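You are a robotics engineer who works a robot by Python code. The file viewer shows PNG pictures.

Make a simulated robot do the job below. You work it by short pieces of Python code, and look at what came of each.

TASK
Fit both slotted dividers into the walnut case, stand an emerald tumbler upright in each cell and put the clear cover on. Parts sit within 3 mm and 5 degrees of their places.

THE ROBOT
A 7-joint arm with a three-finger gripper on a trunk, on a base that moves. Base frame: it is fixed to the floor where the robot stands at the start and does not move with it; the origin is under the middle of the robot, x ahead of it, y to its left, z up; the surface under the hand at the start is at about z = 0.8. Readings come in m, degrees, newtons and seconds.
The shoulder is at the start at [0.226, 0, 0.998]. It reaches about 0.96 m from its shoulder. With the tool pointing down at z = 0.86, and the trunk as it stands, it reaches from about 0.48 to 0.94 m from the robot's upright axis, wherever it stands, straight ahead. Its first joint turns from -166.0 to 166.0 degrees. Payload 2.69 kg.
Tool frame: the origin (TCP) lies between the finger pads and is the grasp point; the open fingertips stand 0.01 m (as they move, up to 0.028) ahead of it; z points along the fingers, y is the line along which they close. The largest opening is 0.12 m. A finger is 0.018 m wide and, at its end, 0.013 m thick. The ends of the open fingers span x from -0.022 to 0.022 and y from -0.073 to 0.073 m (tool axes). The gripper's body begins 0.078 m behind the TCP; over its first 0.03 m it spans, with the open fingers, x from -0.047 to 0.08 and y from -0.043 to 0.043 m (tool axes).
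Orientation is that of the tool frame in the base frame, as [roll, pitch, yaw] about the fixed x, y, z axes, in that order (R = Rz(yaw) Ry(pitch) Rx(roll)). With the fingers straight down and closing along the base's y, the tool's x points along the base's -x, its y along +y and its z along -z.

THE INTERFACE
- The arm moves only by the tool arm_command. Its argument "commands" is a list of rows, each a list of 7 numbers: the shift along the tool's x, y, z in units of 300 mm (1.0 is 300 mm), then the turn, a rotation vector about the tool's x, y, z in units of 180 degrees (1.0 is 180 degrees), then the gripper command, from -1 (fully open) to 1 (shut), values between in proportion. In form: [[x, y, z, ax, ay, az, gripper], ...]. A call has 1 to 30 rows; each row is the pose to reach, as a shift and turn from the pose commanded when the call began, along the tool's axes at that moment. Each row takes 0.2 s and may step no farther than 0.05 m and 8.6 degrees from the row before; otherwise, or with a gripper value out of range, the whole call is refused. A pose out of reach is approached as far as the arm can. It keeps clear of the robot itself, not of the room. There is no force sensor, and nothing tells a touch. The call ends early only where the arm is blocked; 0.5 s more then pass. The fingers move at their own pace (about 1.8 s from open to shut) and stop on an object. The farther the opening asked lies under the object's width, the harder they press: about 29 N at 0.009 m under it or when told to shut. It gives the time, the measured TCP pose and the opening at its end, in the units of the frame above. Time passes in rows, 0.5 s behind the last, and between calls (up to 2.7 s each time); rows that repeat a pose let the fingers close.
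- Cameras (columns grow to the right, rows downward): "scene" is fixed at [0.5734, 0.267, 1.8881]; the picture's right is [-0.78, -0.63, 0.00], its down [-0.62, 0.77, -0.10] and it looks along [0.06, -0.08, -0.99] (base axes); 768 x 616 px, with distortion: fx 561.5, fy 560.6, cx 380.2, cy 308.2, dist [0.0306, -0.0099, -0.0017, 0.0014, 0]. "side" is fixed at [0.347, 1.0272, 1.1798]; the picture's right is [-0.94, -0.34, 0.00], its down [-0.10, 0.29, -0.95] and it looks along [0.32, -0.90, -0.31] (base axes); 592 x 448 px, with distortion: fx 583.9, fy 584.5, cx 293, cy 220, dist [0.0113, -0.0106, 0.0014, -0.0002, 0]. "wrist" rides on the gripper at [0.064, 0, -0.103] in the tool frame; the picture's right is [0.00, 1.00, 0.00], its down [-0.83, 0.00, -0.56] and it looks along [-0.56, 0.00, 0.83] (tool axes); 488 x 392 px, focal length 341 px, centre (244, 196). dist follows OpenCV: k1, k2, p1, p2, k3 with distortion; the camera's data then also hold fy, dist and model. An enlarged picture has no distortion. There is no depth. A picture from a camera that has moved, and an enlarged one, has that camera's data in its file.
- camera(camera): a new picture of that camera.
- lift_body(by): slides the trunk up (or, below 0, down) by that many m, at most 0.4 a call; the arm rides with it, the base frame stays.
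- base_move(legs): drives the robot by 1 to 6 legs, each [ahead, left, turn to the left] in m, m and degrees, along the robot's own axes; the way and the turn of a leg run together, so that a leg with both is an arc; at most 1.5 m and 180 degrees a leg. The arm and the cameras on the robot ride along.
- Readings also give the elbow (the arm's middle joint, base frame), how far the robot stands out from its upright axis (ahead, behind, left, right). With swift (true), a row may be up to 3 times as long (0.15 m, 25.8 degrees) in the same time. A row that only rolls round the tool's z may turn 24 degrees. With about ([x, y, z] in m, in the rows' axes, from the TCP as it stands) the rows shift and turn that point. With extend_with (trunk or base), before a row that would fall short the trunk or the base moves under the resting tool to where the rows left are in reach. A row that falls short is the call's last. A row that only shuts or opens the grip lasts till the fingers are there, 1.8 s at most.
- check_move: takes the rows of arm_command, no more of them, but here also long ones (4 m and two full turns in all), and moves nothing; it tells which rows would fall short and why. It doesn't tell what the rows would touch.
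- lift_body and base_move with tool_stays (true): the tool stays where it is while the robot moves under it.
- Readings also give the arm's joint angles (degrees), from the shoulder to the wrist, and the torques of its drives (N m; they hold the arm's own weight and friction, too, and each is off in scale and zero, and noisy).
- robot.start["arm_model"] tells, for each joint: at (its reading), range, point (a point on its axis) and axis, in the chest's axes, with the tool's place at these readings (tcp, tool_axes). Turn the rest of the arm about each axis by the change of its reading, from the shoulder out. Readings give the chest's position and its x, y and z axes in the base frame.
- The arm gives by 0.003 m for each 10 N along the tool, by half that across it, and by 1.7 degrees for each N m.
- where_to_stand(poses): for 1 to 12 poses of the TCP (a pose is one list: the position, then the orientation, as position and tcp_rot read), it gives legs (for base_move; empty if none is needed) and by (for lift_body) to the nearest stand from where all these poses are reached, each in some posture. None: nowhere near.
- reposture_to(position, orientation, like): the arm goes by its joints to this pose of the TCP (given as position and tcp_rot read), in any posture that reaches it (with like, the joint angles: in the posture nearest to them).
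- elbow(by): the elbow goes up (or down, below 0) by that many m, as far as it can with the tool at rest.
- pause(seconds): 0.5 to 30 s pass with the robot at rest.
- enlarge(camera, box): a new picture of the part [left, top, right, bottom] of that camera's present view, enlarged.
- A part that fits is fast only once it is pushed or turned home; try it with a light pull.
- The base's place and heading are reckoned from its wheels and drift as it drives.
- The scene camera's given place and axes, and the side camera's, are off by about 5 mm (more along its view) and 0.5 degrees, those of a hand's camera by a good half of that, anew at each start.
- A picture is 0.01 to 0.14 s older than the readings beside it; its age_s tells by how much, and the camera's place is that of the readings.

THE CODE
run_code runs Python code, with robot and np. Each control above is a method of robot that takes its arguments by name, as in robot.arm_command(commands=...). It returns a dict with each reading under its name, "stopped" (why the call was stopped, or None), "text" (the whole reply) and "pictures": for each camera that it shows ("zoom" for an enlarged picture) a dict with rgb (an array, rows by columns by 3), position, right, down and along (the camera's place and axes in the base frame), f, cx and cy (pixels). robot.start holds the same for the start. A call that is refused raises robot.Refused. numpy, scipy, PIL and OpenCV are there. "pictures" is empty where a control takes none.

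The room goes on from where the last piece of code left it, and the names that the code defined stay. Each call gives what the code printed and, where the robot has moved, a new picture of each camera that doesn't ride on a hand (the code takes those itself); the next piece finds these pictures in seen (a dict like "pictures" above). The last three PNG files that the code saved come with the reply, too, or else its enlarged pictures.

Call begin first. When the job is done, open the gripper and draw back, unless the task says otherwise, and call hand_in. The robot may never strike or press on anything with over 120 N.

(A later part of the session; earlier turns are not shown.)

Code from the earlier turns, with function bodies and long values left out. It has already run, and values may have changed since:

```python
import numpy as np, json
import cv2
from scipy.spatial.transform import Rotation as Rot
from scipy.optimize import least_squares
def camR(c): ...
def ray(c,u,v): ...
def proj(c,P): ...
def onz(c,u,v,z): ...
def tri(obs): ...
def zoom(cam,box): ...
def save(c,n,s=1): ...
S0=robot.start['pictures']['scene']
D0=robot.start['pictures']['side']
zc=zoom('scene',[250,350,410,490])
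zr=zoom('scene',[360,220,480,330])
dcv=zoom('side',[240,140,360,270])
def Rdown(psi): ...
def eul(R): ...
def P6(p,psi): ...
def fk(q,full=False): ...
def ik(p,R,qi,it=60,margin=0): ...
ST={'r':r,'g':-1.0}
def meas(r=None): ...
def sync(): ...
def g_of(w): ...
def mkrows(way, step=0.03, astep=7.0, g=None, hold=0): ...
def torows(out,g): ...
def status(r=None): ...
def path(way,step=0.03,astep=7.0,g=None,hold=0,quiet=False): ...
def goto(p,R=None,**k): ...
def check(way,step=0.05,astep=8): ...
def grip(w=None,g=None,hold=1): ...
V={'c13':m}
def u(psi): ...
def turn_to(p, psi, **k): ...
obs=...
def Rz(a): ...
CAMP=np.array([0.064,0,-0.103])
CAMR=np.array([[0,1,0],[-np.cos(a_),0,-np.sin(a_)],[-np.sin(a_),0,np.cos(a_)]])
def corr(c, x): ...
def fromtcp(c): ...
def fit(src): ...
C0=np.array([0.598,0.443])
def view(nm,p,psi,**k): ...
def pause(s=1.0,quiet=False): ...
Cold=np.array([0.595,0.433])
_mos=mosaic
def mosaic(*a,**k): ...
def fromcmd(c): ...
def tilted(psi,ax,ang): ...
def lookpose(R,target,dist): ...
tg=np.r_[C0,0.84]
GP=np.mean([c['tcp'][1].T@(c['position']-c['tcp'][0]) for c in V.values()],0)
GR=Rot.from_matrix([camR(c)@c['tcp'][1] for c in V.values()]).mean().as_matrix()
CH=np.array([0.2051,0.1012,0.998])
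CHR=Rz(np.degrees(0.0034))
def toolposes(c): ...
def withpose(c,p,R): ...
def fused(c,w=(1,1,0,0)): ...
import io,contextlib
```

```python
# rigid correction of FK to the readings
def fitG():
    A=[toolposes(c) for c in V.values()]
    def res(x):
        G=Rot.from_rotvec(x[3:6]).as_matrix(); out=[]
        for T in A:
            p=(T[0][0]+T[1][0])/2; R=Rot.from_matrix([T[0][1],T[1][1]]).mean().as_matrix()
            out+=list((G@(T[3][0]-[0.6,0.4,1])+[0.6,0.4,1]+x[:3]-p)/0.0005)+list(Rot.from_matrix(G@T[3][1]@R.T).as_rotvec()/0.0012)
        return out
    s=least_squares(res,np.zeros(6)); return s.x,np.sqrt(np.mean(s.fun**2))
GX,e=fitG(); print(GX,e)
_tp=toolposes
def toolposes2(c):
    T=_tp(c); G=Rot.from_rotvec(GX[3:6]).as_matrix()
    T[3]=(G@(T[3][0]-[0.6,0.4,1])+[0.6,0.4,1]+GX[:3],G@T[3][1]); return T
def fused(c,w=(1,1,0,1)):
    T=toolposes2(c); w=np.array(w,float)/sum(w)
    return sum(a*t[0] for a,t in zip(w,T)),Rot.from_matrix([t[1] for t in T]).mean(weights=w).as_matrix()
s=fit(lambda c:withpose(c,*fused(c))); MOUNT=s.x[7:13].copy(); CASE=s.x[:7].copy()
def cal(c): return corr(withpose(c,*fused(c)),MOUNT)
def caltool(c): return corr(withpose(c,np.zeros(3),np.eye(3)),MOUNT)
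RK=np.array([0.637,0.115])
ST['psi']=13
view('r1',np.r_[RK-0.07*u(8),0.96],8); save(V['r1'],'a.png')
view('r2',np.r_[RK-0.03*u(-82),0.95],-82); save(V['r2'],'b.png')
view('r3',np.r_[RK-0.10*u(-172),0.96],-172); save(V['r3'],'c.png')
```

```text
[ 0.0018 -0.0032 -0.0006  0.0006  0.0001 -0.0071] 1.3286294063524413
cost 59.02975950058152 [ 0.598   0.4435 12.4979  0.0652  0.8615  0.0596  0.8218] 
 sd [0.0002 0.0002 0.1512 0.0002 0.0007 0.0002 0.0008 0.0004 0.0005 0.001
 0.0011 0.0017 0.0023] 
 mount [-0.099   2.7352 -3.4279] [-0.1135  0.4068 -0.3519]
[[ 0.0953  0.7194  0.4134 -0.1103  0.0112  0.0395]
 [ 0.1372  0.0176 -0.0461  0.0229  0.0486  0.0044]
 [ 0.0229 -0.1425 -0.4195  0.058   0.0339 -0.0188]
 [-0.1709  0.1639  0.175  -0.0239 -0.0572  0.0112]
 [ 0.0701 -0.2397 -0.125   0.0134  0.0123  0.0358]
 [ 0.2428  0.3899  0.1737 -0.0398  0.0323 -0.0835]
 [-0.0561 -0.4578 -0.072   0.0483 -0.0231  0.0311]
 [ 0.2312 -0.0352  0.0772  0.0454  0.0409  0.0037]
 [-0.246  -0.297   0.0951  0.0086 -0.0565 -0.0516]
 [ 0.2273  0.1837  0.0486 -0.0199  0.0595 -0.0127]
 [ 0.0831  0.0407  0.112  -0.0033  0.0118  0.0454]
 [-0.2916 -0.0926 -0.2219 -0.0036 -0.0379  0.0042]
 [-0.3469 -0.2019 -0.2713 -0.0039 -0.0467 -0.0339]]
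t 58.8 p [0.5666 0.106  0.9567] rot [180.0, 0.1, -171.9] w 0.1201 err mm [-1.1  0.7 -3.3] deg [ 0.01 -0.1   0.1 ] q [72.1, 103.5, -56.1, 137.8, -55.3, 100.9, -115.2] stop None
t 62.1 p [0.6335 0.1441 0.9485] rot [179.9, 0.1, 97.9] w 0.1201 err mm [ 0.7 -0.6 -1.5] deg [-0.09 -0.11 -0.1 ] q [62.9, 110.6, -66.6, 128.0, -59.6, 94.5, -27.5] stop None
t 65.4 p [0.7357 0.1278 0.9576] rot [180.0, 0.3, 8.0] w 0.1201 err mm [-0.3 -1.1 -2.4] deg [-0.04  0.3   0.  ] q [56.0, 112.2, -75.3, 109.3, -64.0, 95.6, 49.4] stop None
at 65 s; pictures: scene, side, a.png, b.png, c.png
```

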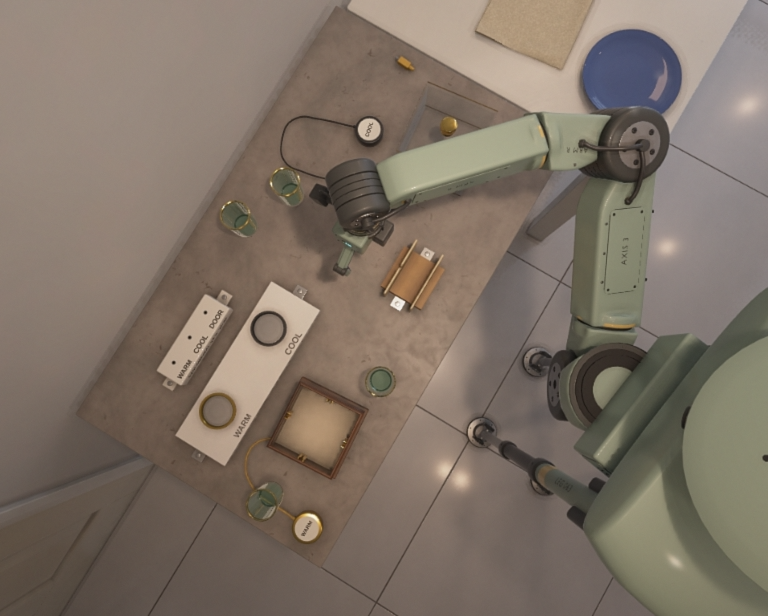

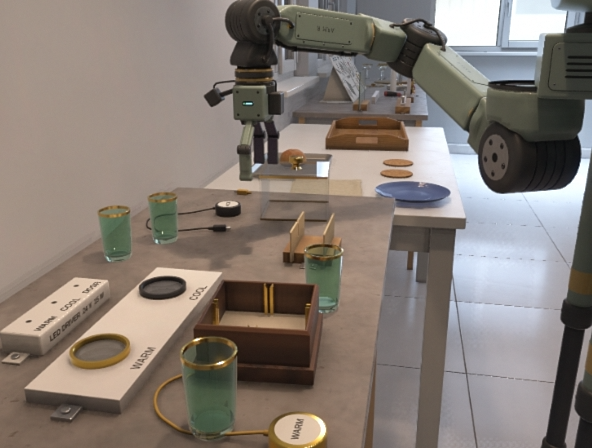

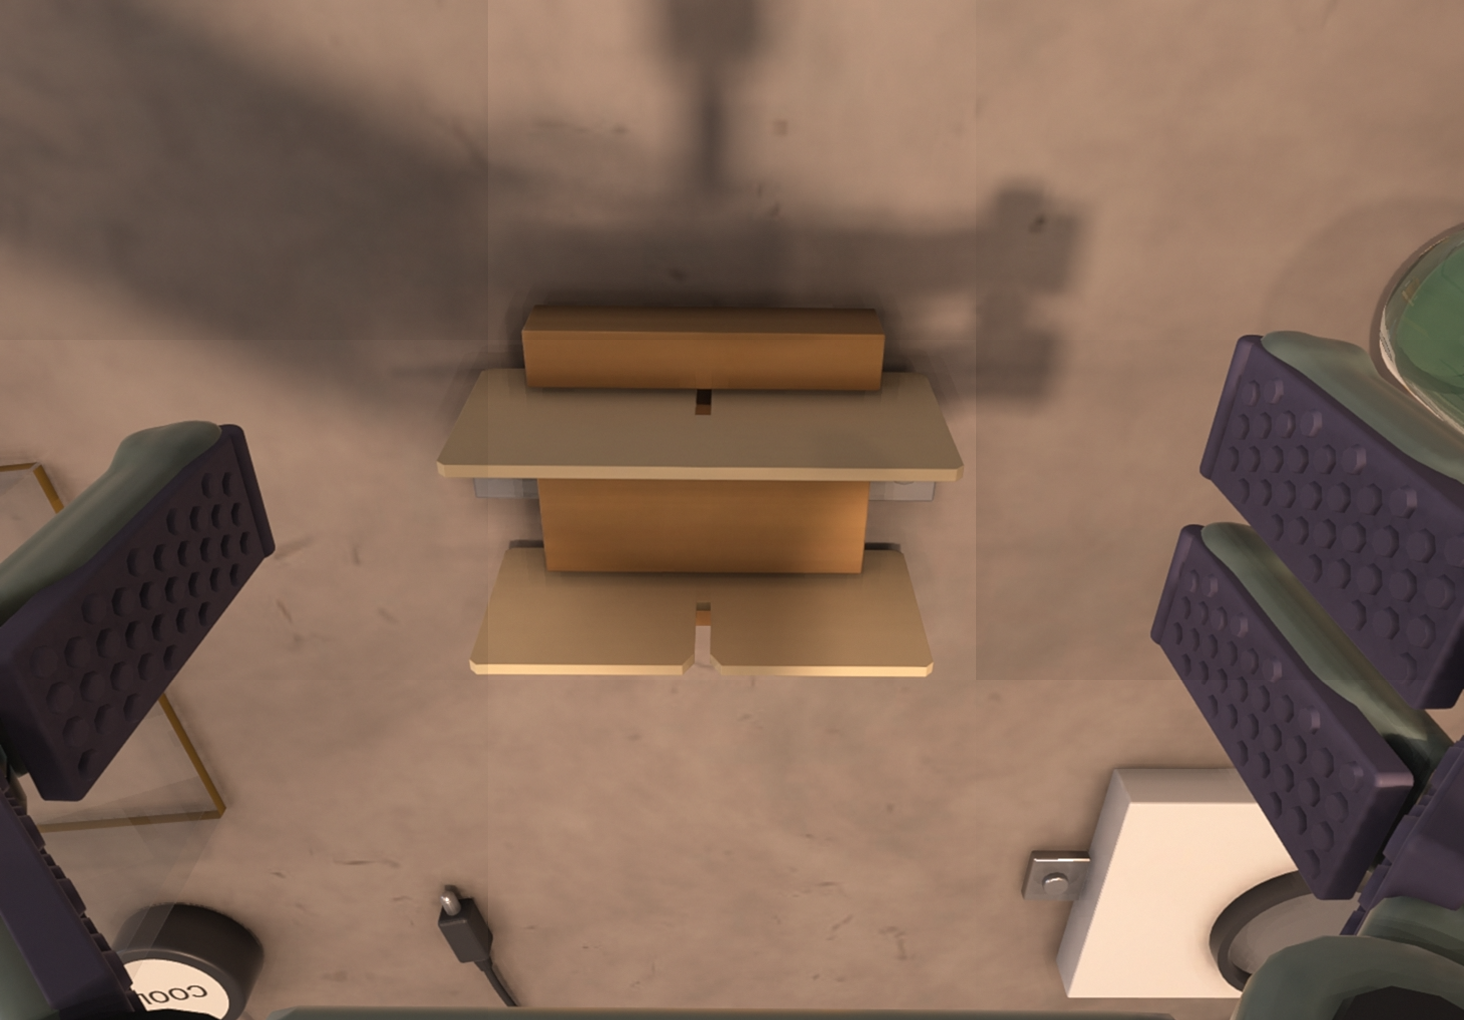

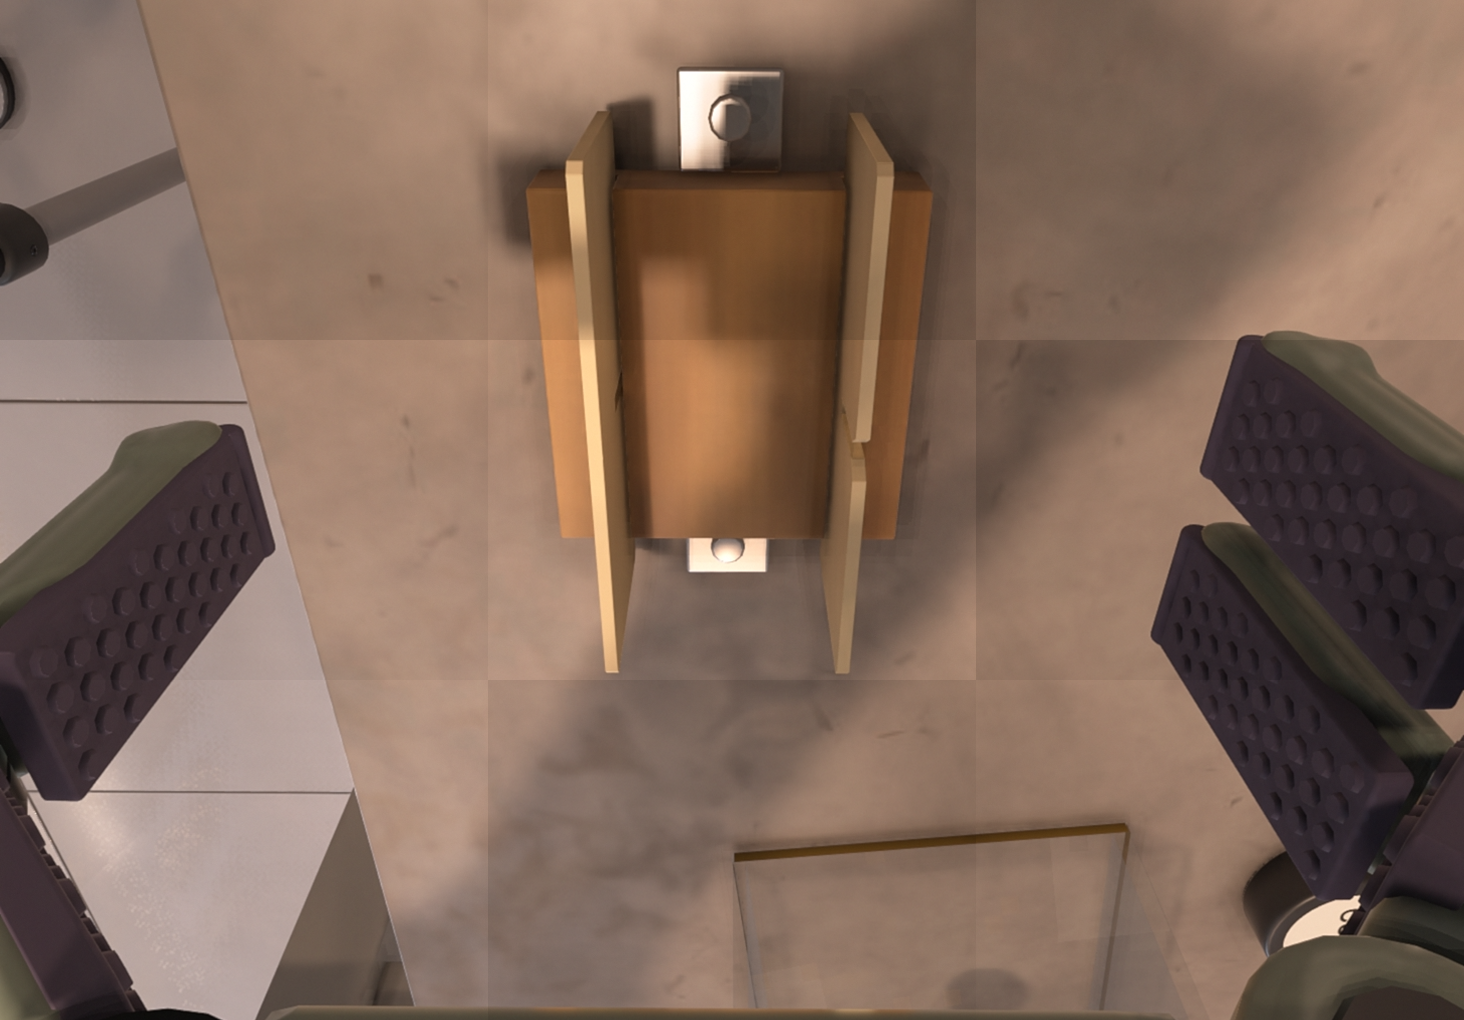

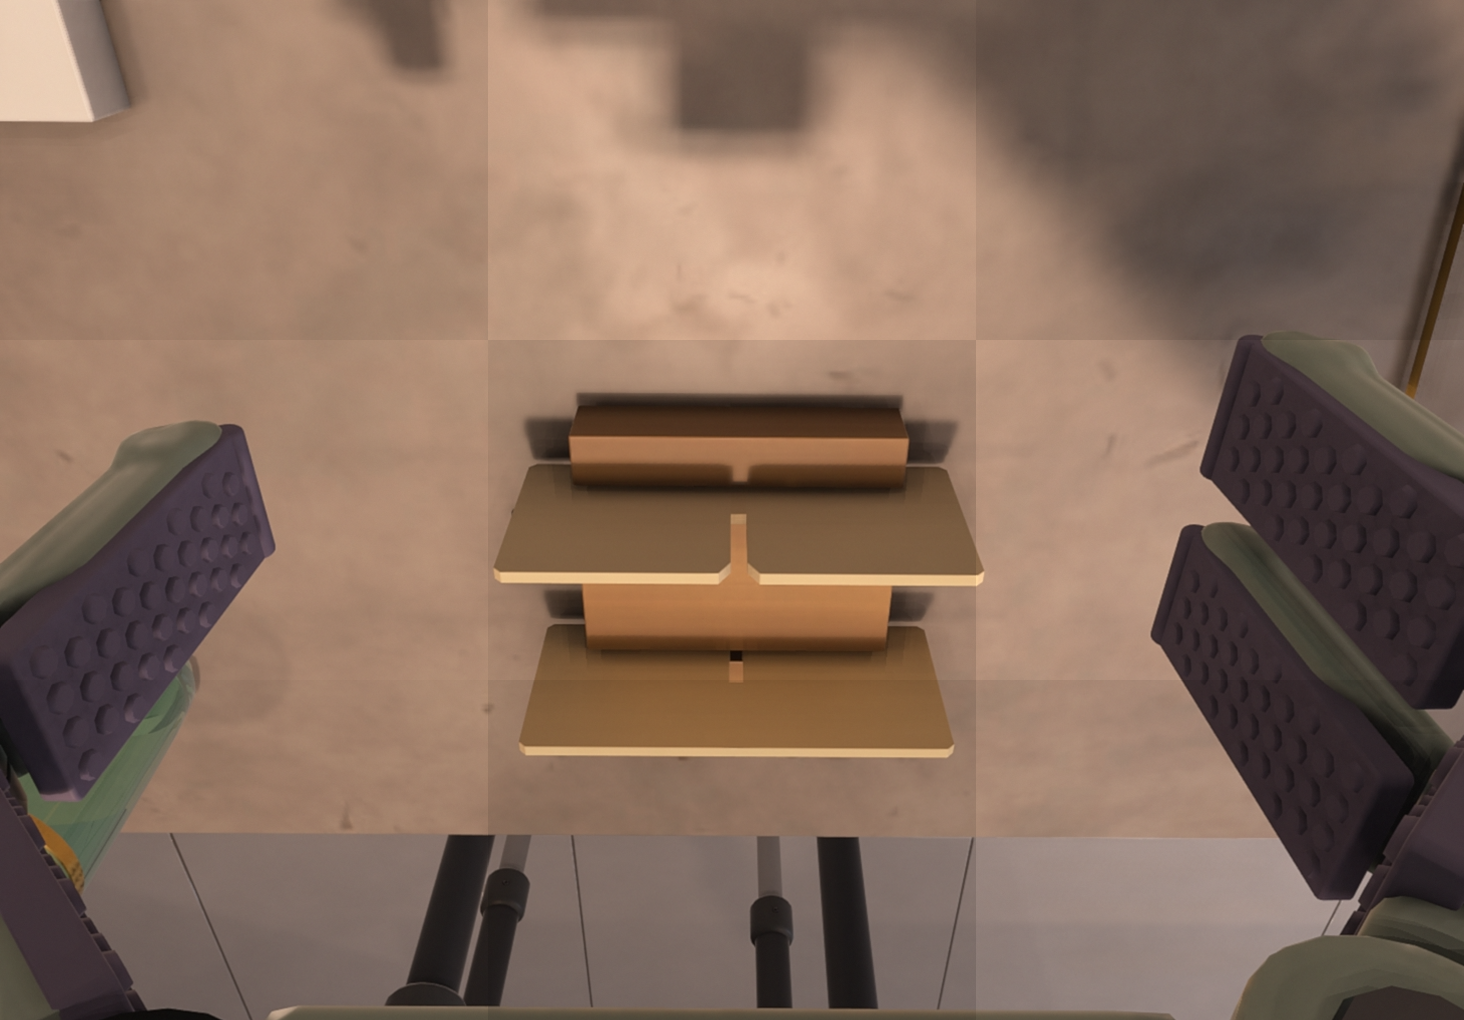

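```python
r1,r2,r3=[cal(V[k]) for k in ('r1','r2','r3')]
A1=tri([(r1,476,669),(r2,842,672),(r3,977,580)]); A2=tri([(r1,926,672),(r2,885,177),(r3,501,577)])
B1=tri([(r1,445,470),(r2,612,671),(r3,947,753)]); B2=tri([(r1,956,475),(r2,575,176),(r3,526,750)])
for a,b in ((A1,A2),(B1,B2)):
    d=b[0]-a[0]; print(a,b,'\n mid',(a[0]+b[0])/2,'len',np.linalg.norm(d),'yaw',np.degrees(np.arctan2(d[1],d[0])))
def onplane(c,uu,vv,p0,n):
    o,d=ray(c,uu,vv); return o+d*((p0-o)@n)/(d@n)
for nm,(a,b),pts in (('A',(A1,A2),[(r1,-1,[(510,548),(900,551),(471,660),(933,662),(696,603),(711,603)]),(r3,1,[(533,465),(943,468),(495,570),(984,572),(731,514),(746,514),(729,564),(748,564),(719,573),(760,574)])]),('B',(B1,B2),[(r1,-1,[(483,370),(927,374),(438,462),(963,466),(695,415),(711,415)]),(r3,1,[(552,625),(918,628),(520,742),(954,745),(729,682),(743,682)])])):
    mid=(a[0]+b[0])/2; e=b[0]-a[0]; e[2]=0; e/=np.linalg.norm(e); n=np.array([e[1],-e[0],0])
    for c,sg,L in pts:
        print(nm,[tuple(np.round([ (onplane(c,*q,mid+sg*0.0015*n,n)-mid)@e*1000,(onplane(c,*q,mid+sg*0.0015*n,n)-mid)[2]*1000],1)) for q in L])
print('thick',np.linalg.norm(onz(r2,567,180,0.86)-onz(r2,583,180,0.86)),np.linalg.norm(onz(r2,878,180,0.86)-onz(r2,893,180,0.86)))
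print('rack top',tri([(r1,523,330),(r2,561,538)]),tri([(r1,884,335),(r2,528,190)]),tri([(r3,570,436),(r2,932,192)]))
print('rack bottom',tri([(r1,875,310),(r2,540,171)]),tri([(r3,579,406),(r2,918,173)]))
print('speck',tri([(cal(V['c13']),1086,376),(cal(V['c-167']),327,228),(cal(V['t1']),1051,527),(cal(V['d1']),372,550)]))
```

```text
(array([0.6737, 0.0584, 0.8608]), array([0.0005, 0.0007, 0.0003])) (array([0.658 , 0.1711, 0.8605]), array([0.0004, 0.0006, 0.0003])) 
 mid [0.6658 0.1148 0.8606] len 0.1137799001500747 yaw 97.95582633902127
(array([0.6183, 0.0508, 0.8608]), array([0.0007, 0.0009, 0.0002])) (array([0.6025, 0.1632, 0.8604]), array([0.0005, 0.0006, 0.0002])) 
 mid [0.6104 0.107  0.8606] len 0.11353799159789271 yaw 97.97378105369113
A [(np.float64(-57.8), np.float64(-56.3)), (np.float64(58.2), np.float64(-56.5)), (np.float64(-58.3), np.float64(-2.4)), (np.float64(59.1), np.float64(-3.0)), (np.float64(-2.0), np.float64(-28.5)), (np.float64(2.2), np.float64(-28.5))]
A [(np.float64(58.1), np.float64(-54.9)), (np.float64(-57.8), np.float64(-54.9)), (np.float64(58.5), np.float64(-0.6)), (np.float64(-58.3), np.float64(-1.2)), (np.float64(2.2), np.float64(-28.1)), (np.float64(-1.7), np.float64(-28.1)), (np.float64(2.7), np.float64(-4.0)), (np.float64(-1.9), np.float64(-4.0)), (np.float64(5.1), np.float64(0.0)), (np.float64(-4.6), np.float64(0.3))]
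B [(np.float64(-58.8), np.float64(-55.6)), (np.float64(59.5), np.float64(-56.0)), (np.float64(-58.3), np.float64(-2.1)), (np.float64(58.9), np.float64(-2.5)), (np.float64(-1.8), np.float64(-28.4)), (np.float64(2.1), np.float64(-28.5))]
B [(np.float64(57.7), np.float64(-55.0)), (np.float64(-56.9), np.float64(-54.6)), (np.float64(58.7), np.float64(-1.6)), (np.float64(-58.5), np.float64(-1.3)), (np.float64(2.3), np.float64(-27.5)), (np.float64(-1.7), np.float64(-27.5))]
thick 0.002902199377125601 0.00272659865919461
rack top (array([0.5999, 0.0601, 0.8183]), array([0.0008, 0.0008])) (array([0.5878, 0.1487, 0.8176]), array([0.0005, 0.0005])) (array([0.6767, 0.1613, 0.8194]), array([0., 0.]))
rack bottom (array([0.5877, 0.1487, 0.7991]), array([0.0004, 0.0004])) (array([0.6766, 0.1613, 0.8002]), array([0., 0.]))
speck (array([0.5909, 0.5527, 0.7973]), array([0.0008, 0.0003, 0.0005, 0.001 ]))
at 65 s; pictures: none, as the robot has not moved
```

```python
def cw(x,y,z): return Rz(CASE[2])@np.array([x,y,z])+[CASE[0],CASE[1],0]
a,zo,b,zf=CASE[3:7]
zs=zoom('side',[190,265,330,385])
side_pts=[(zs,(68/1.5,360/1.5),cw(a,a,zo)),(zs,(725/1.5,395/1.5),cw(-a,a,zo)),(zs,(778/1.5,117/1.5),cw(-a,-a,zo)),(zs,(249/1.5,257/1.5),cw(b,-b,zf)),
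 (dcv,(308,247.5),A1[0]),(dcv,(264,316),A2[0]),(dcv,(412,253.5),B1[0]),(dcv,(380,320),B2[0])]
scene_pts=[(zc,(251,137),cw(a,-a,zo)),(zc,(536,272),cw(-a,-a,zo)),(zc,(391,569),cw(-a,a,zo)),(zc,(106,421),cw(a,a,zo)),
 (zr,(365,110),A1[0]),(zr,(187,406),A2[0]),(zr,(512,195),B1[0]),(zr,(331,494),B2[0])]
def fitcam(pts):
    def res(x): return np.r_[np.concatenate([(proj(corr(c,x),P)[0]-uv)/1.5 for c,uv,P in pts]),x[:3]/0.008,x[3:]/np.radians(0.6)]
    s=least_squares(res,np.zeros(6),x_scale='jac'); print(s.x[:3]*1000,np.degrees(s.x[3:]),s.fun[:-6]*1.5); return s.x
XS=fitcam(side_pts); XC=fitcam(scene_pts)
def zside(box): return corr(zoom('side',box),XS)
def zscene(box): return corr(zoom('scene',box),XC)
turn_to((0.60,0.44,0.95),-77.5)
FG={}
def boxaround(cam,P,hw=50):
    c=corr(D0,XS) if cam=='side' else corr(S0,XC); uv=proj(c,P)[0]; k=448/592 if cam=='side' else 616/768
    return [int(uv[0]-hw),int(uv[1]-hw*k),int(uv[0]+hw),int(uv[1]+hw*k)]
ims=[]
for w in (0.12,0.07,0.05,0.025,0.0):
    grip(w); m=mosaic(); z=zside(boxaround('side',ST['p'],80)); FG[w]=(m,z); ims.append(z['rgb'])
save(np.vstack([np.hstack(ims[:3]),np.hstack(ims[3:]+[ims[4]*0])]),'a.png'); save(FG[0.05][0],'b.png'); save(FG[0.0][0],'c.png')
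```

```text
[-0.3477  4.3257 -3.7088] [-0.1664 -0.0838  0.4297] [-0.606  -0.2195 -0.1354  0.3222  0.7172 -0.5658  0.7247 -0.3256 -0.412
 -0.8609 -0.2696 -0.0327  0.2647 -1.2591 -0.3695  3.0394]
[-2.7108 -5.313   1.3213] [-0.571  -0.6344 -0.0843] [ 1.2246 -2.0149 -2.0692  5.7402 -0.7062 -0.9576  0.7568  1.0198 -0.7986
  1.4922  0.8935 -2.7848 -2.6148  2.2485  3.1086 -4.0287]
t 68.8 p [0.5998 0.4402 0.9468] rot [-179.9, 0.2, 102.4] w 0.1201 err mm [-0.2  0.2 -3.2] deg [-0.22  0.05 -0.1 ] q [7.9, 109.1, -75.9, 106.5, -67.3, 97.6, -0.2] stop None
t 69.2 p [0.5997 0.4403 0.9468] rot [-179.9, 0.1, 102.4] w 0.1201 err mm [-0.3  0.3 -3.2] deg [-0.12  0.08 -0.1 ] q [8.0, 109.1, -75.8, 106.6, -67.4, 97.5, -0.1] stop None
t 70.6 p [0.5997 0.4403 0.9468] rot [-179.9, 0.1, 102.3] w 0.0696 err mm [-0.3  0.3 -3.2] deg [-0.12  0.08 -0.2 ] q [8.0, 109.1, -75.8, 106.6, -67.4, 97.5, -0.1] stop None
t 71.6 p [0.5997 0.4403 0.9468] rot [-179.9, 0.1, 102.4] w 0.0494 err mm [-0.3  0.3 -3.2] deg [-0.12  0.08 -0.1 ] q [8.0, 109.1, -75.8, 106.6, -67.4, 97.5, -0.1] stop None
t 72.6 p [0.5997 0.4403 0.9469] rot [-179.9, 0.1, 102.4] w 0.0245 err mm [-0.3  0.3 -3.1] deg [-0.12  0.08 -0.1 ] q [8.0, 109.1, -75.8, 106.6, -67.4, 97.5, -0.1] stop None
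t 73.6 p [0.5997 0.4403 0.9468] rot [-179.9, 0.1, 102.4] w 0.0001 err mm [-0.3  0.3 -3.2] deg [-0.12  0.08 -0.1 ] q [8.0, 109.1, -75.8, 106.6, -67.4, 97.5, -0.1] stop None
at 74 s; pictures: scene, side, a.png, b.png, c.png
```

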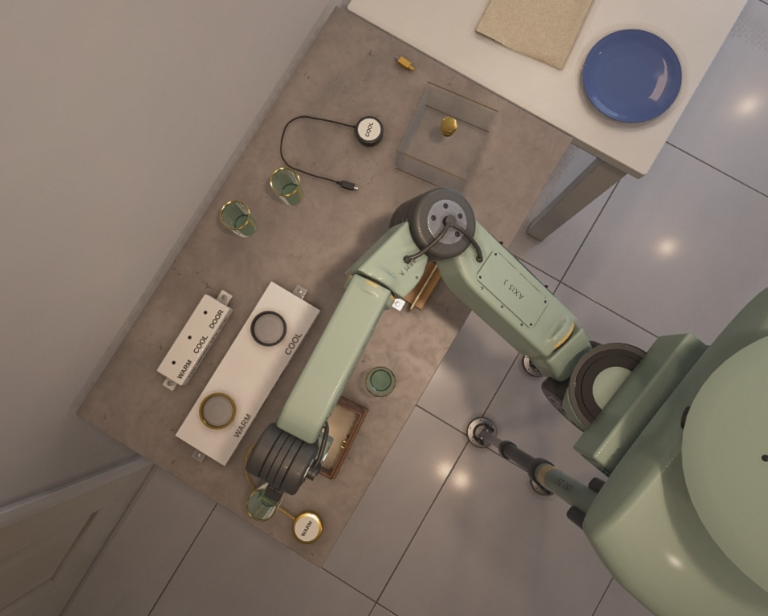

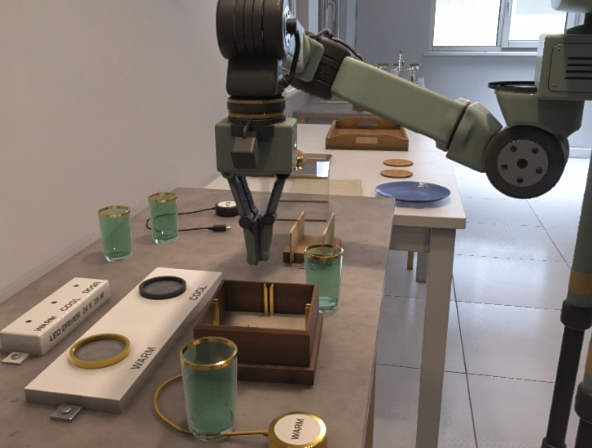

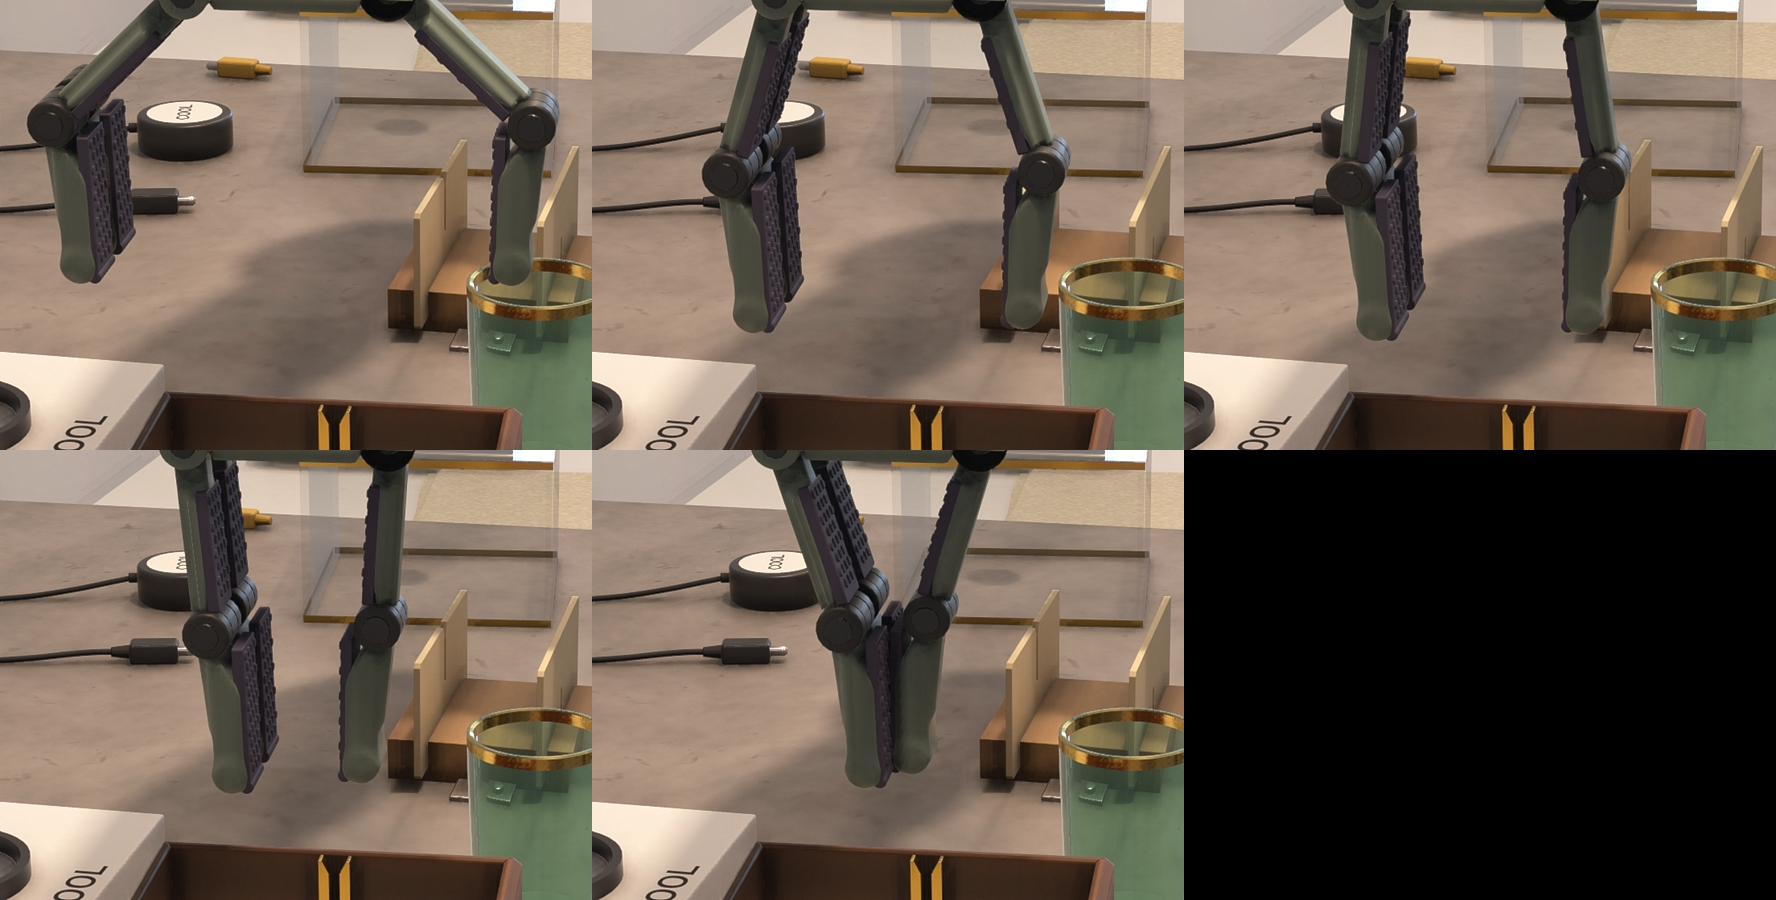

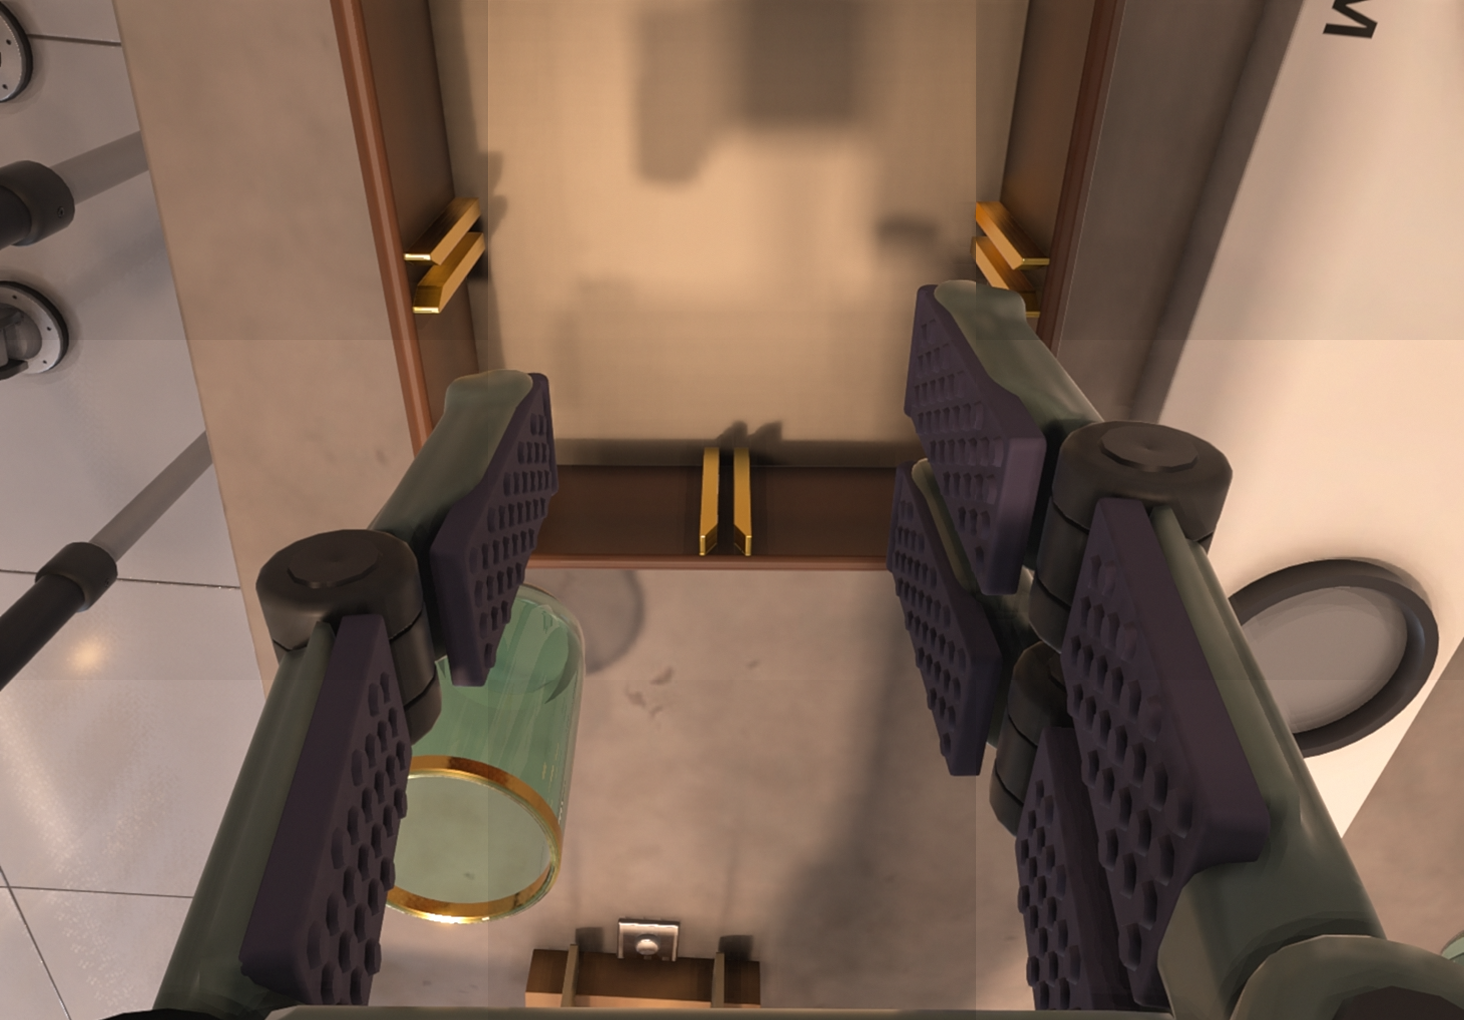

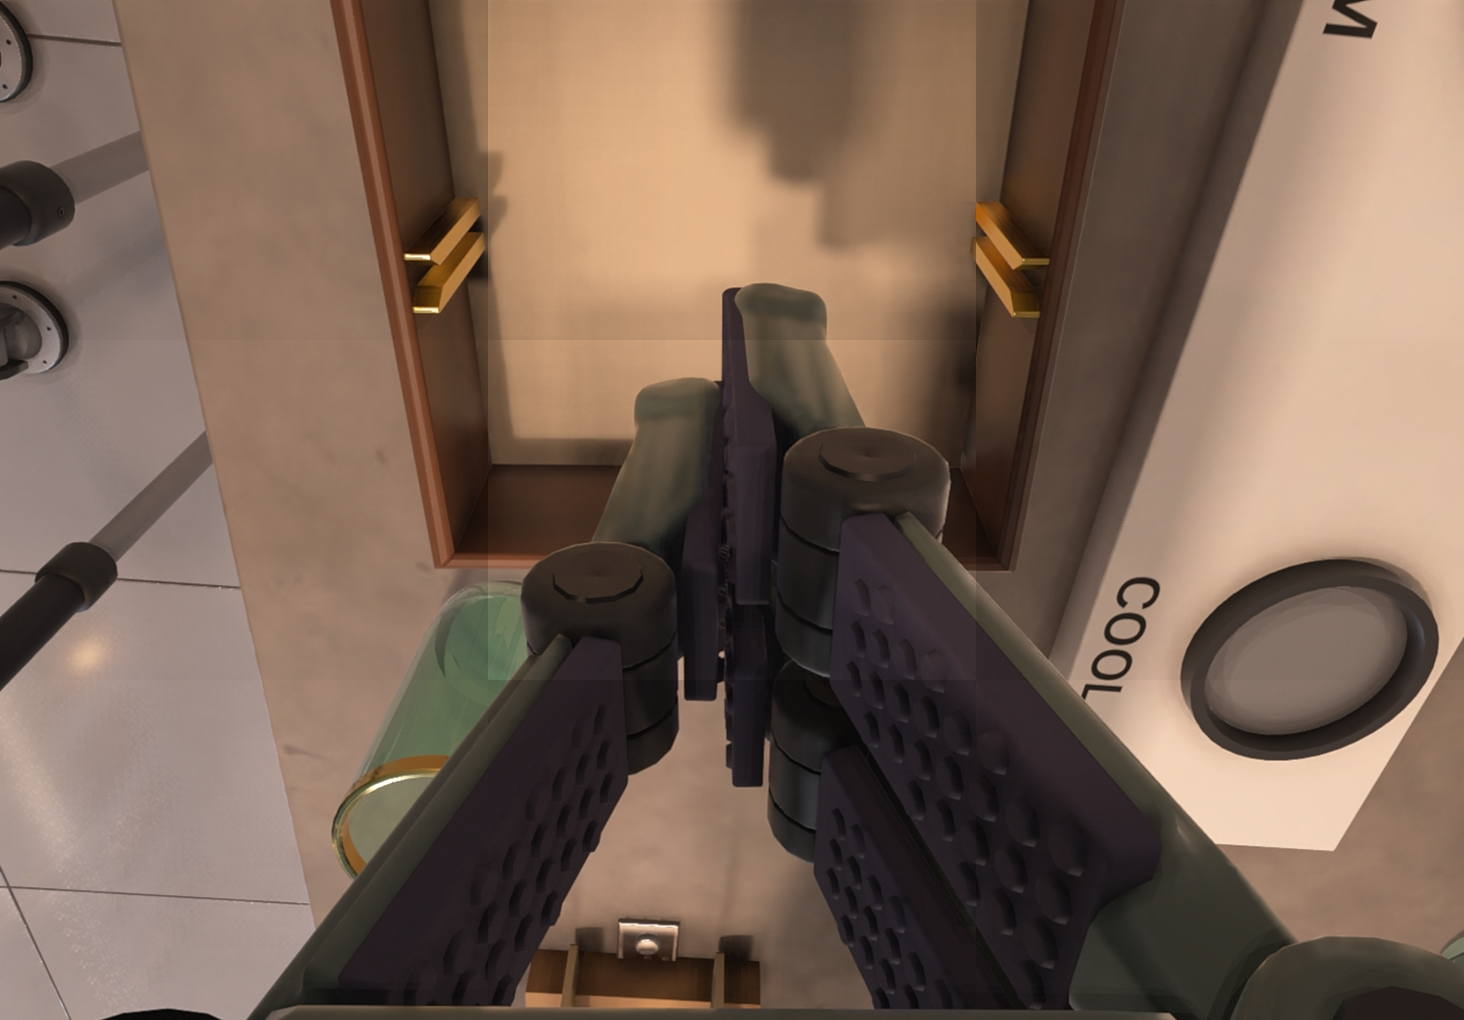

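```python
ct=caltool(FG[0.0][0])
print(proj(ct,[(0.022,0,0.027),(0.009,0,0.027),(0.009,0,-0.02),(-0.022,0,-0.02)]))
for w,uv in ((0.12,(97,282)),(0.07,(770-592,331)),(0.05,(1394-1184,339)),(0.025,(249,792-450)),(0.0,(882-592,787-450))):
    m,z=FG[w]; p,R=fused(m)
    P=onplane(z,*uv,p+R@[0.021,0,0],R[:,0]); print(w,m['w'],R.T@(P-p))
ct=caltool(V['t1'])
print('open pads tip corners',onplane(ct,240,426,np.array([0,-0.06,0]),np.array([0,1,0])),onplane(ct,274,552,np.array([0,-0.06,0]),np.array([0,1,0])),onplane(ct,1241,337,np.array([0,0.06,0]),np.array([0,1,0])),onplane(ct,1200,472,np.array([0,0.06,0]),np.array([0,1,0])),onplane(ct,1184,527,np.array([0,0.06,0]),np.array([0,1,0])),onplane(ct,1151,637,np.array([0,0.06,0]),np.array([0,1,0])))
ct=caltool(FG[0.05][0]); h=0.0247
print([onplane(ct,*uv,np.array([0,sg*h,0]),np.array([0,1,0])) for sg,uv in ((-1,(547,375)),(-1,(557,490)),(1,(919,287)),(1,(904,412)),(1,(898,466)),(1,(888,566)))])
```

```text
[[727.3589 281.0913]
 [726.7471 374.5635]
 [725.9145 554.3395]
 [724.3995 778.2099]]
0.12 0.1201 [0.021  0.0607 0.0097]
0.07 0.0696 [0.021  0.0357 0.0251]
0.05 0.0494 [0.021  0.0256 0.0273]
0.025 0.0245 [0.021  0.0132 0.0279]
0.0 0.0001 [0.021  0.0002 0.0256]
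open pads tip corners [ 0.0092 -0.06    0.0087] [-0.0088 -0.06    0.0083] [0.0218 0.06   0.0081] [0.004  0.06   0.0083] [-0.004   0.06    0.0082] [-0.022   0.06    0.0084]
[array([ 0.0092, -0.0247,  0.0258]), array([-0.0082, -0.0247,  0.0249]), array([0.0225, 0.0247, 0.0237]), array([0.0047, 0.0247, 0.0245]), array([-0.0037,  0.0247,  0.0245]), array([-0.0202,  0.0247,  0.0236])]
at 74 s; pictures: none, as the robot has not moved
```

```python
def quick():
    rr=robot.camera(camera='wrist'); c=dict(rr['pictures']['wrist'])
    c.update(tcp=meas(),q=ST['r']['joint angles'],cmd=(ST['p'].copy(),ST['R'].copy()),w=ST['r']['grip_width']); return c
def where(c=None): return fused(c or quick())
def perr(p,R,c=None,show=True):
    if np.isscalar(R): R=Rdown(R)
    pp,RR=where(c); e=pp-np.array(p); a=Rot.from_matrix(RR@R.T).as_rotvec()
    if show: print('   actual-target mm',(e*1000).round(1),'deg',np.degrees(a).round(2))
    return e,a
BIAS={'p':np.array([0,0,-0.0015]),'a':np.array([0,0,-0.0015])}
def go(p,psi,**k):
    # commanded = target - bias
    R=Rdown(psi) if np.isscalar(psi) else psi
    if np.isscalar(psi): ST['psi']=psi
    k.setdefault('hold',1); k.setdefault('quiet',True)
    goto(np.array(p)-BIAS['p'],Rot.from_rotvec(-BIAS['a']).as_matrix()@R,**k)
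    return perr(p,R)
def trim(p,psi,gain=0.8,n=1):
    for i in range(n):
        e,a=perr(p,psi,show=False); BIAS['p']=BIAS['p']+gain*e; BIAS['a']=BIAS['a']+gain*a
        go(p,psi,step=0.001,hold=2)
def resetbias(): BIAS['p']=np.array([0,0,-0.0015]); BIAS['a']=np.array([0,0,-0.0015])
def overlay(c,segs,col=(0,255,255),pts=None):
    im=np.ascontiguousarray(c['rgb'].copy())
    for P in segs:
        q=proj(c,P)-0.5
        cv2.polylines(im,[np.round(q*16).astype(np.int32)],False,col,1,cv2.LINE_AA,4)
    return im
Amid=(A1[0]+A2[0])/2; Bmid=(B1[0]+B2[0])/2; PSD=97.96-180
grip(0.025)
gA=np.r_[Amid[:2]-0.012*u(PSD),0.861]
turn_to(np.r_[ST['p'][:2],0.99],-77.5)
turn_to(np.r_[gA[:2],0.99],PSD)
go(np.r_[gA[:2],0.92],PSD); go(np.r_[gA[:2],0.90],PSD,step=0.005)
trim(np.r_[gA[:2],0.90],PSD)
m=mosaic(); save(overlay(cal(m),[[A1[0],A2[0]],[B1[0],B2[0]]]),'a.png')
```

```text
t 74.6 p [0.5997 0.4403 0.9469] rot [-179.9, 0.1, 102.3] w 0.025 err mm [-0.3  0.3 -3.1] deg [-0.12  0.08 -0.2 ] q [8.0, 109.1, -75.8, 106.6, -67.4, 97.5, -0.1] stop None
t 75.5 p [0.5992 0.4411 0.9869] rot [-179.9, 0.1, 102.3] w 0.025 err mm [-0.8  1.1 -3.1] deg [-0.12  0.08 -0.2 ] q [7.5, 111.9, -72.7, 102.9, -64.2, 100.8, -1.4] stop None
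t 78.1 p [0.6618 0.1286 0.9899] rot [179.9, -0.2, 97.7] w 0.025 err mm [-2.4  2.  -0.1] deg [ 0.21 -0.07 -0.26] q [59.6, 106.6, -61.5, 119.3, -60.7, 104.8, -30.0] stop None
   actual-target mm [-0.9  2.7  2. ] deg [ 0.03 -0.05 -0.24]
   actual-target mm [-0.8 -0.1  0.3] deg [ 0.03 -0.01 -0.31]
   actual-target mm [0.4 0.4 0.5] deg [ 0.05 -0.05  0.21]
at 81 s; pictures: scene, side, a.png
```

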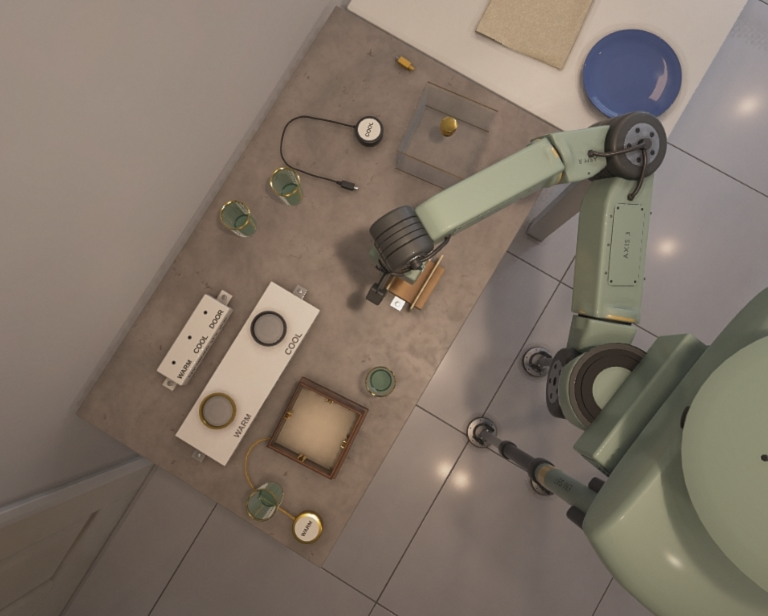

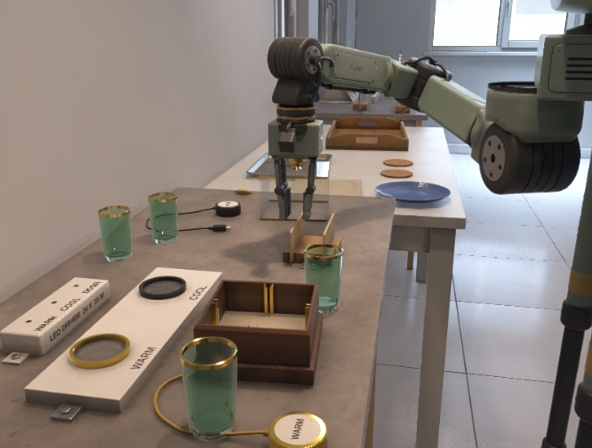

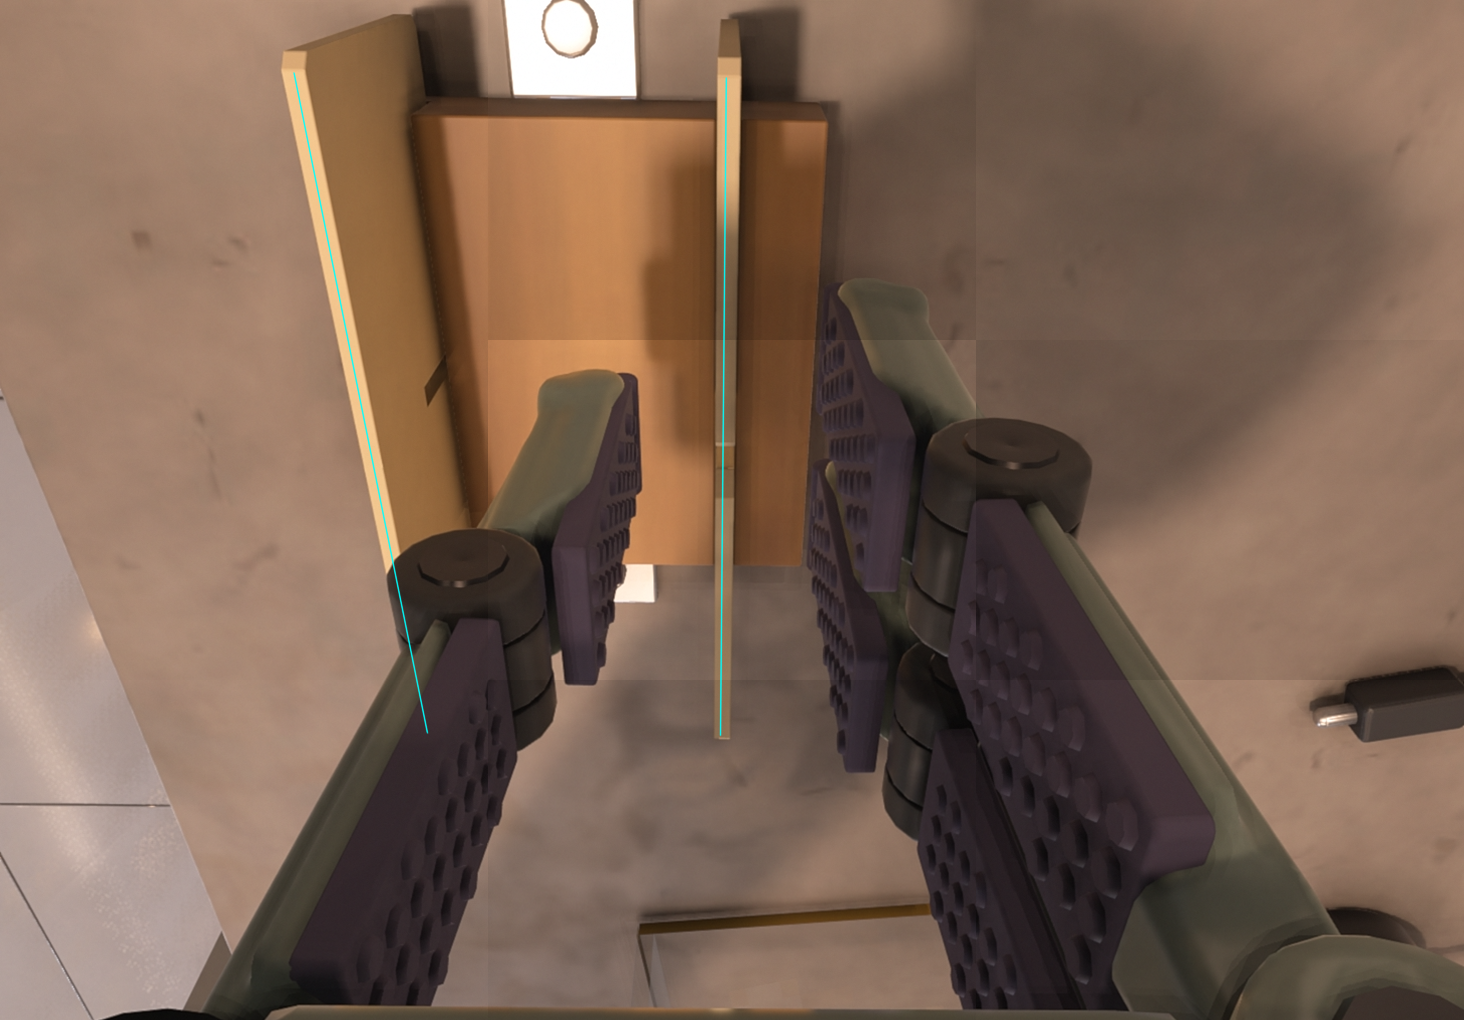

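```python
go(gA,PSD,step=0.005,hold=2)
mA0=mosaic()
grip(0.008); grip(g=1.0,hold=3)
mA1=mosaic(); perr(gA,PSD,mA1)
save(overlay(cal(mA0),[[A1[0],A2[0]]]),'a.png'); save(overlay(cal(mA1),[[A1[0],A2[0]]]),'b.png')
save(zside(boxaround('side',gA,50)),'c.png')
```

```text
actual-target mm [-0.   0.3 -0.9] deg [ 0.07 -0.04  0.21]
t 84.1 p [0.6641 0.1273 0.8603] rot [179.9, 0.0, 98.1] w 0.008 err mm [-0.7  0.6 -1.9] deg [ 0.04 -0.11 -0.2 ] q [61.2, 97.5, -76.5, 129.0, -75.7, 95.5, -29.0] stop None
t 85.5 p [0.6641 0.1273 0.8602] rot [179.9, 0.0, 98.1] w 0.0033 err mm [-0.7  0.6 -2. ] deg [ 0.04 -0.11 -0.2 ] q [61.2, 97.5, -76.5, 129.0, -75.7, 95.5, -29.0] stop None
   actual-target mm [ 0.1  0.1 -0.6] deg [ 0.08 -0.07  0.18]
at 86 s; pictures: scene, side, a.png, b.png, c.png
```

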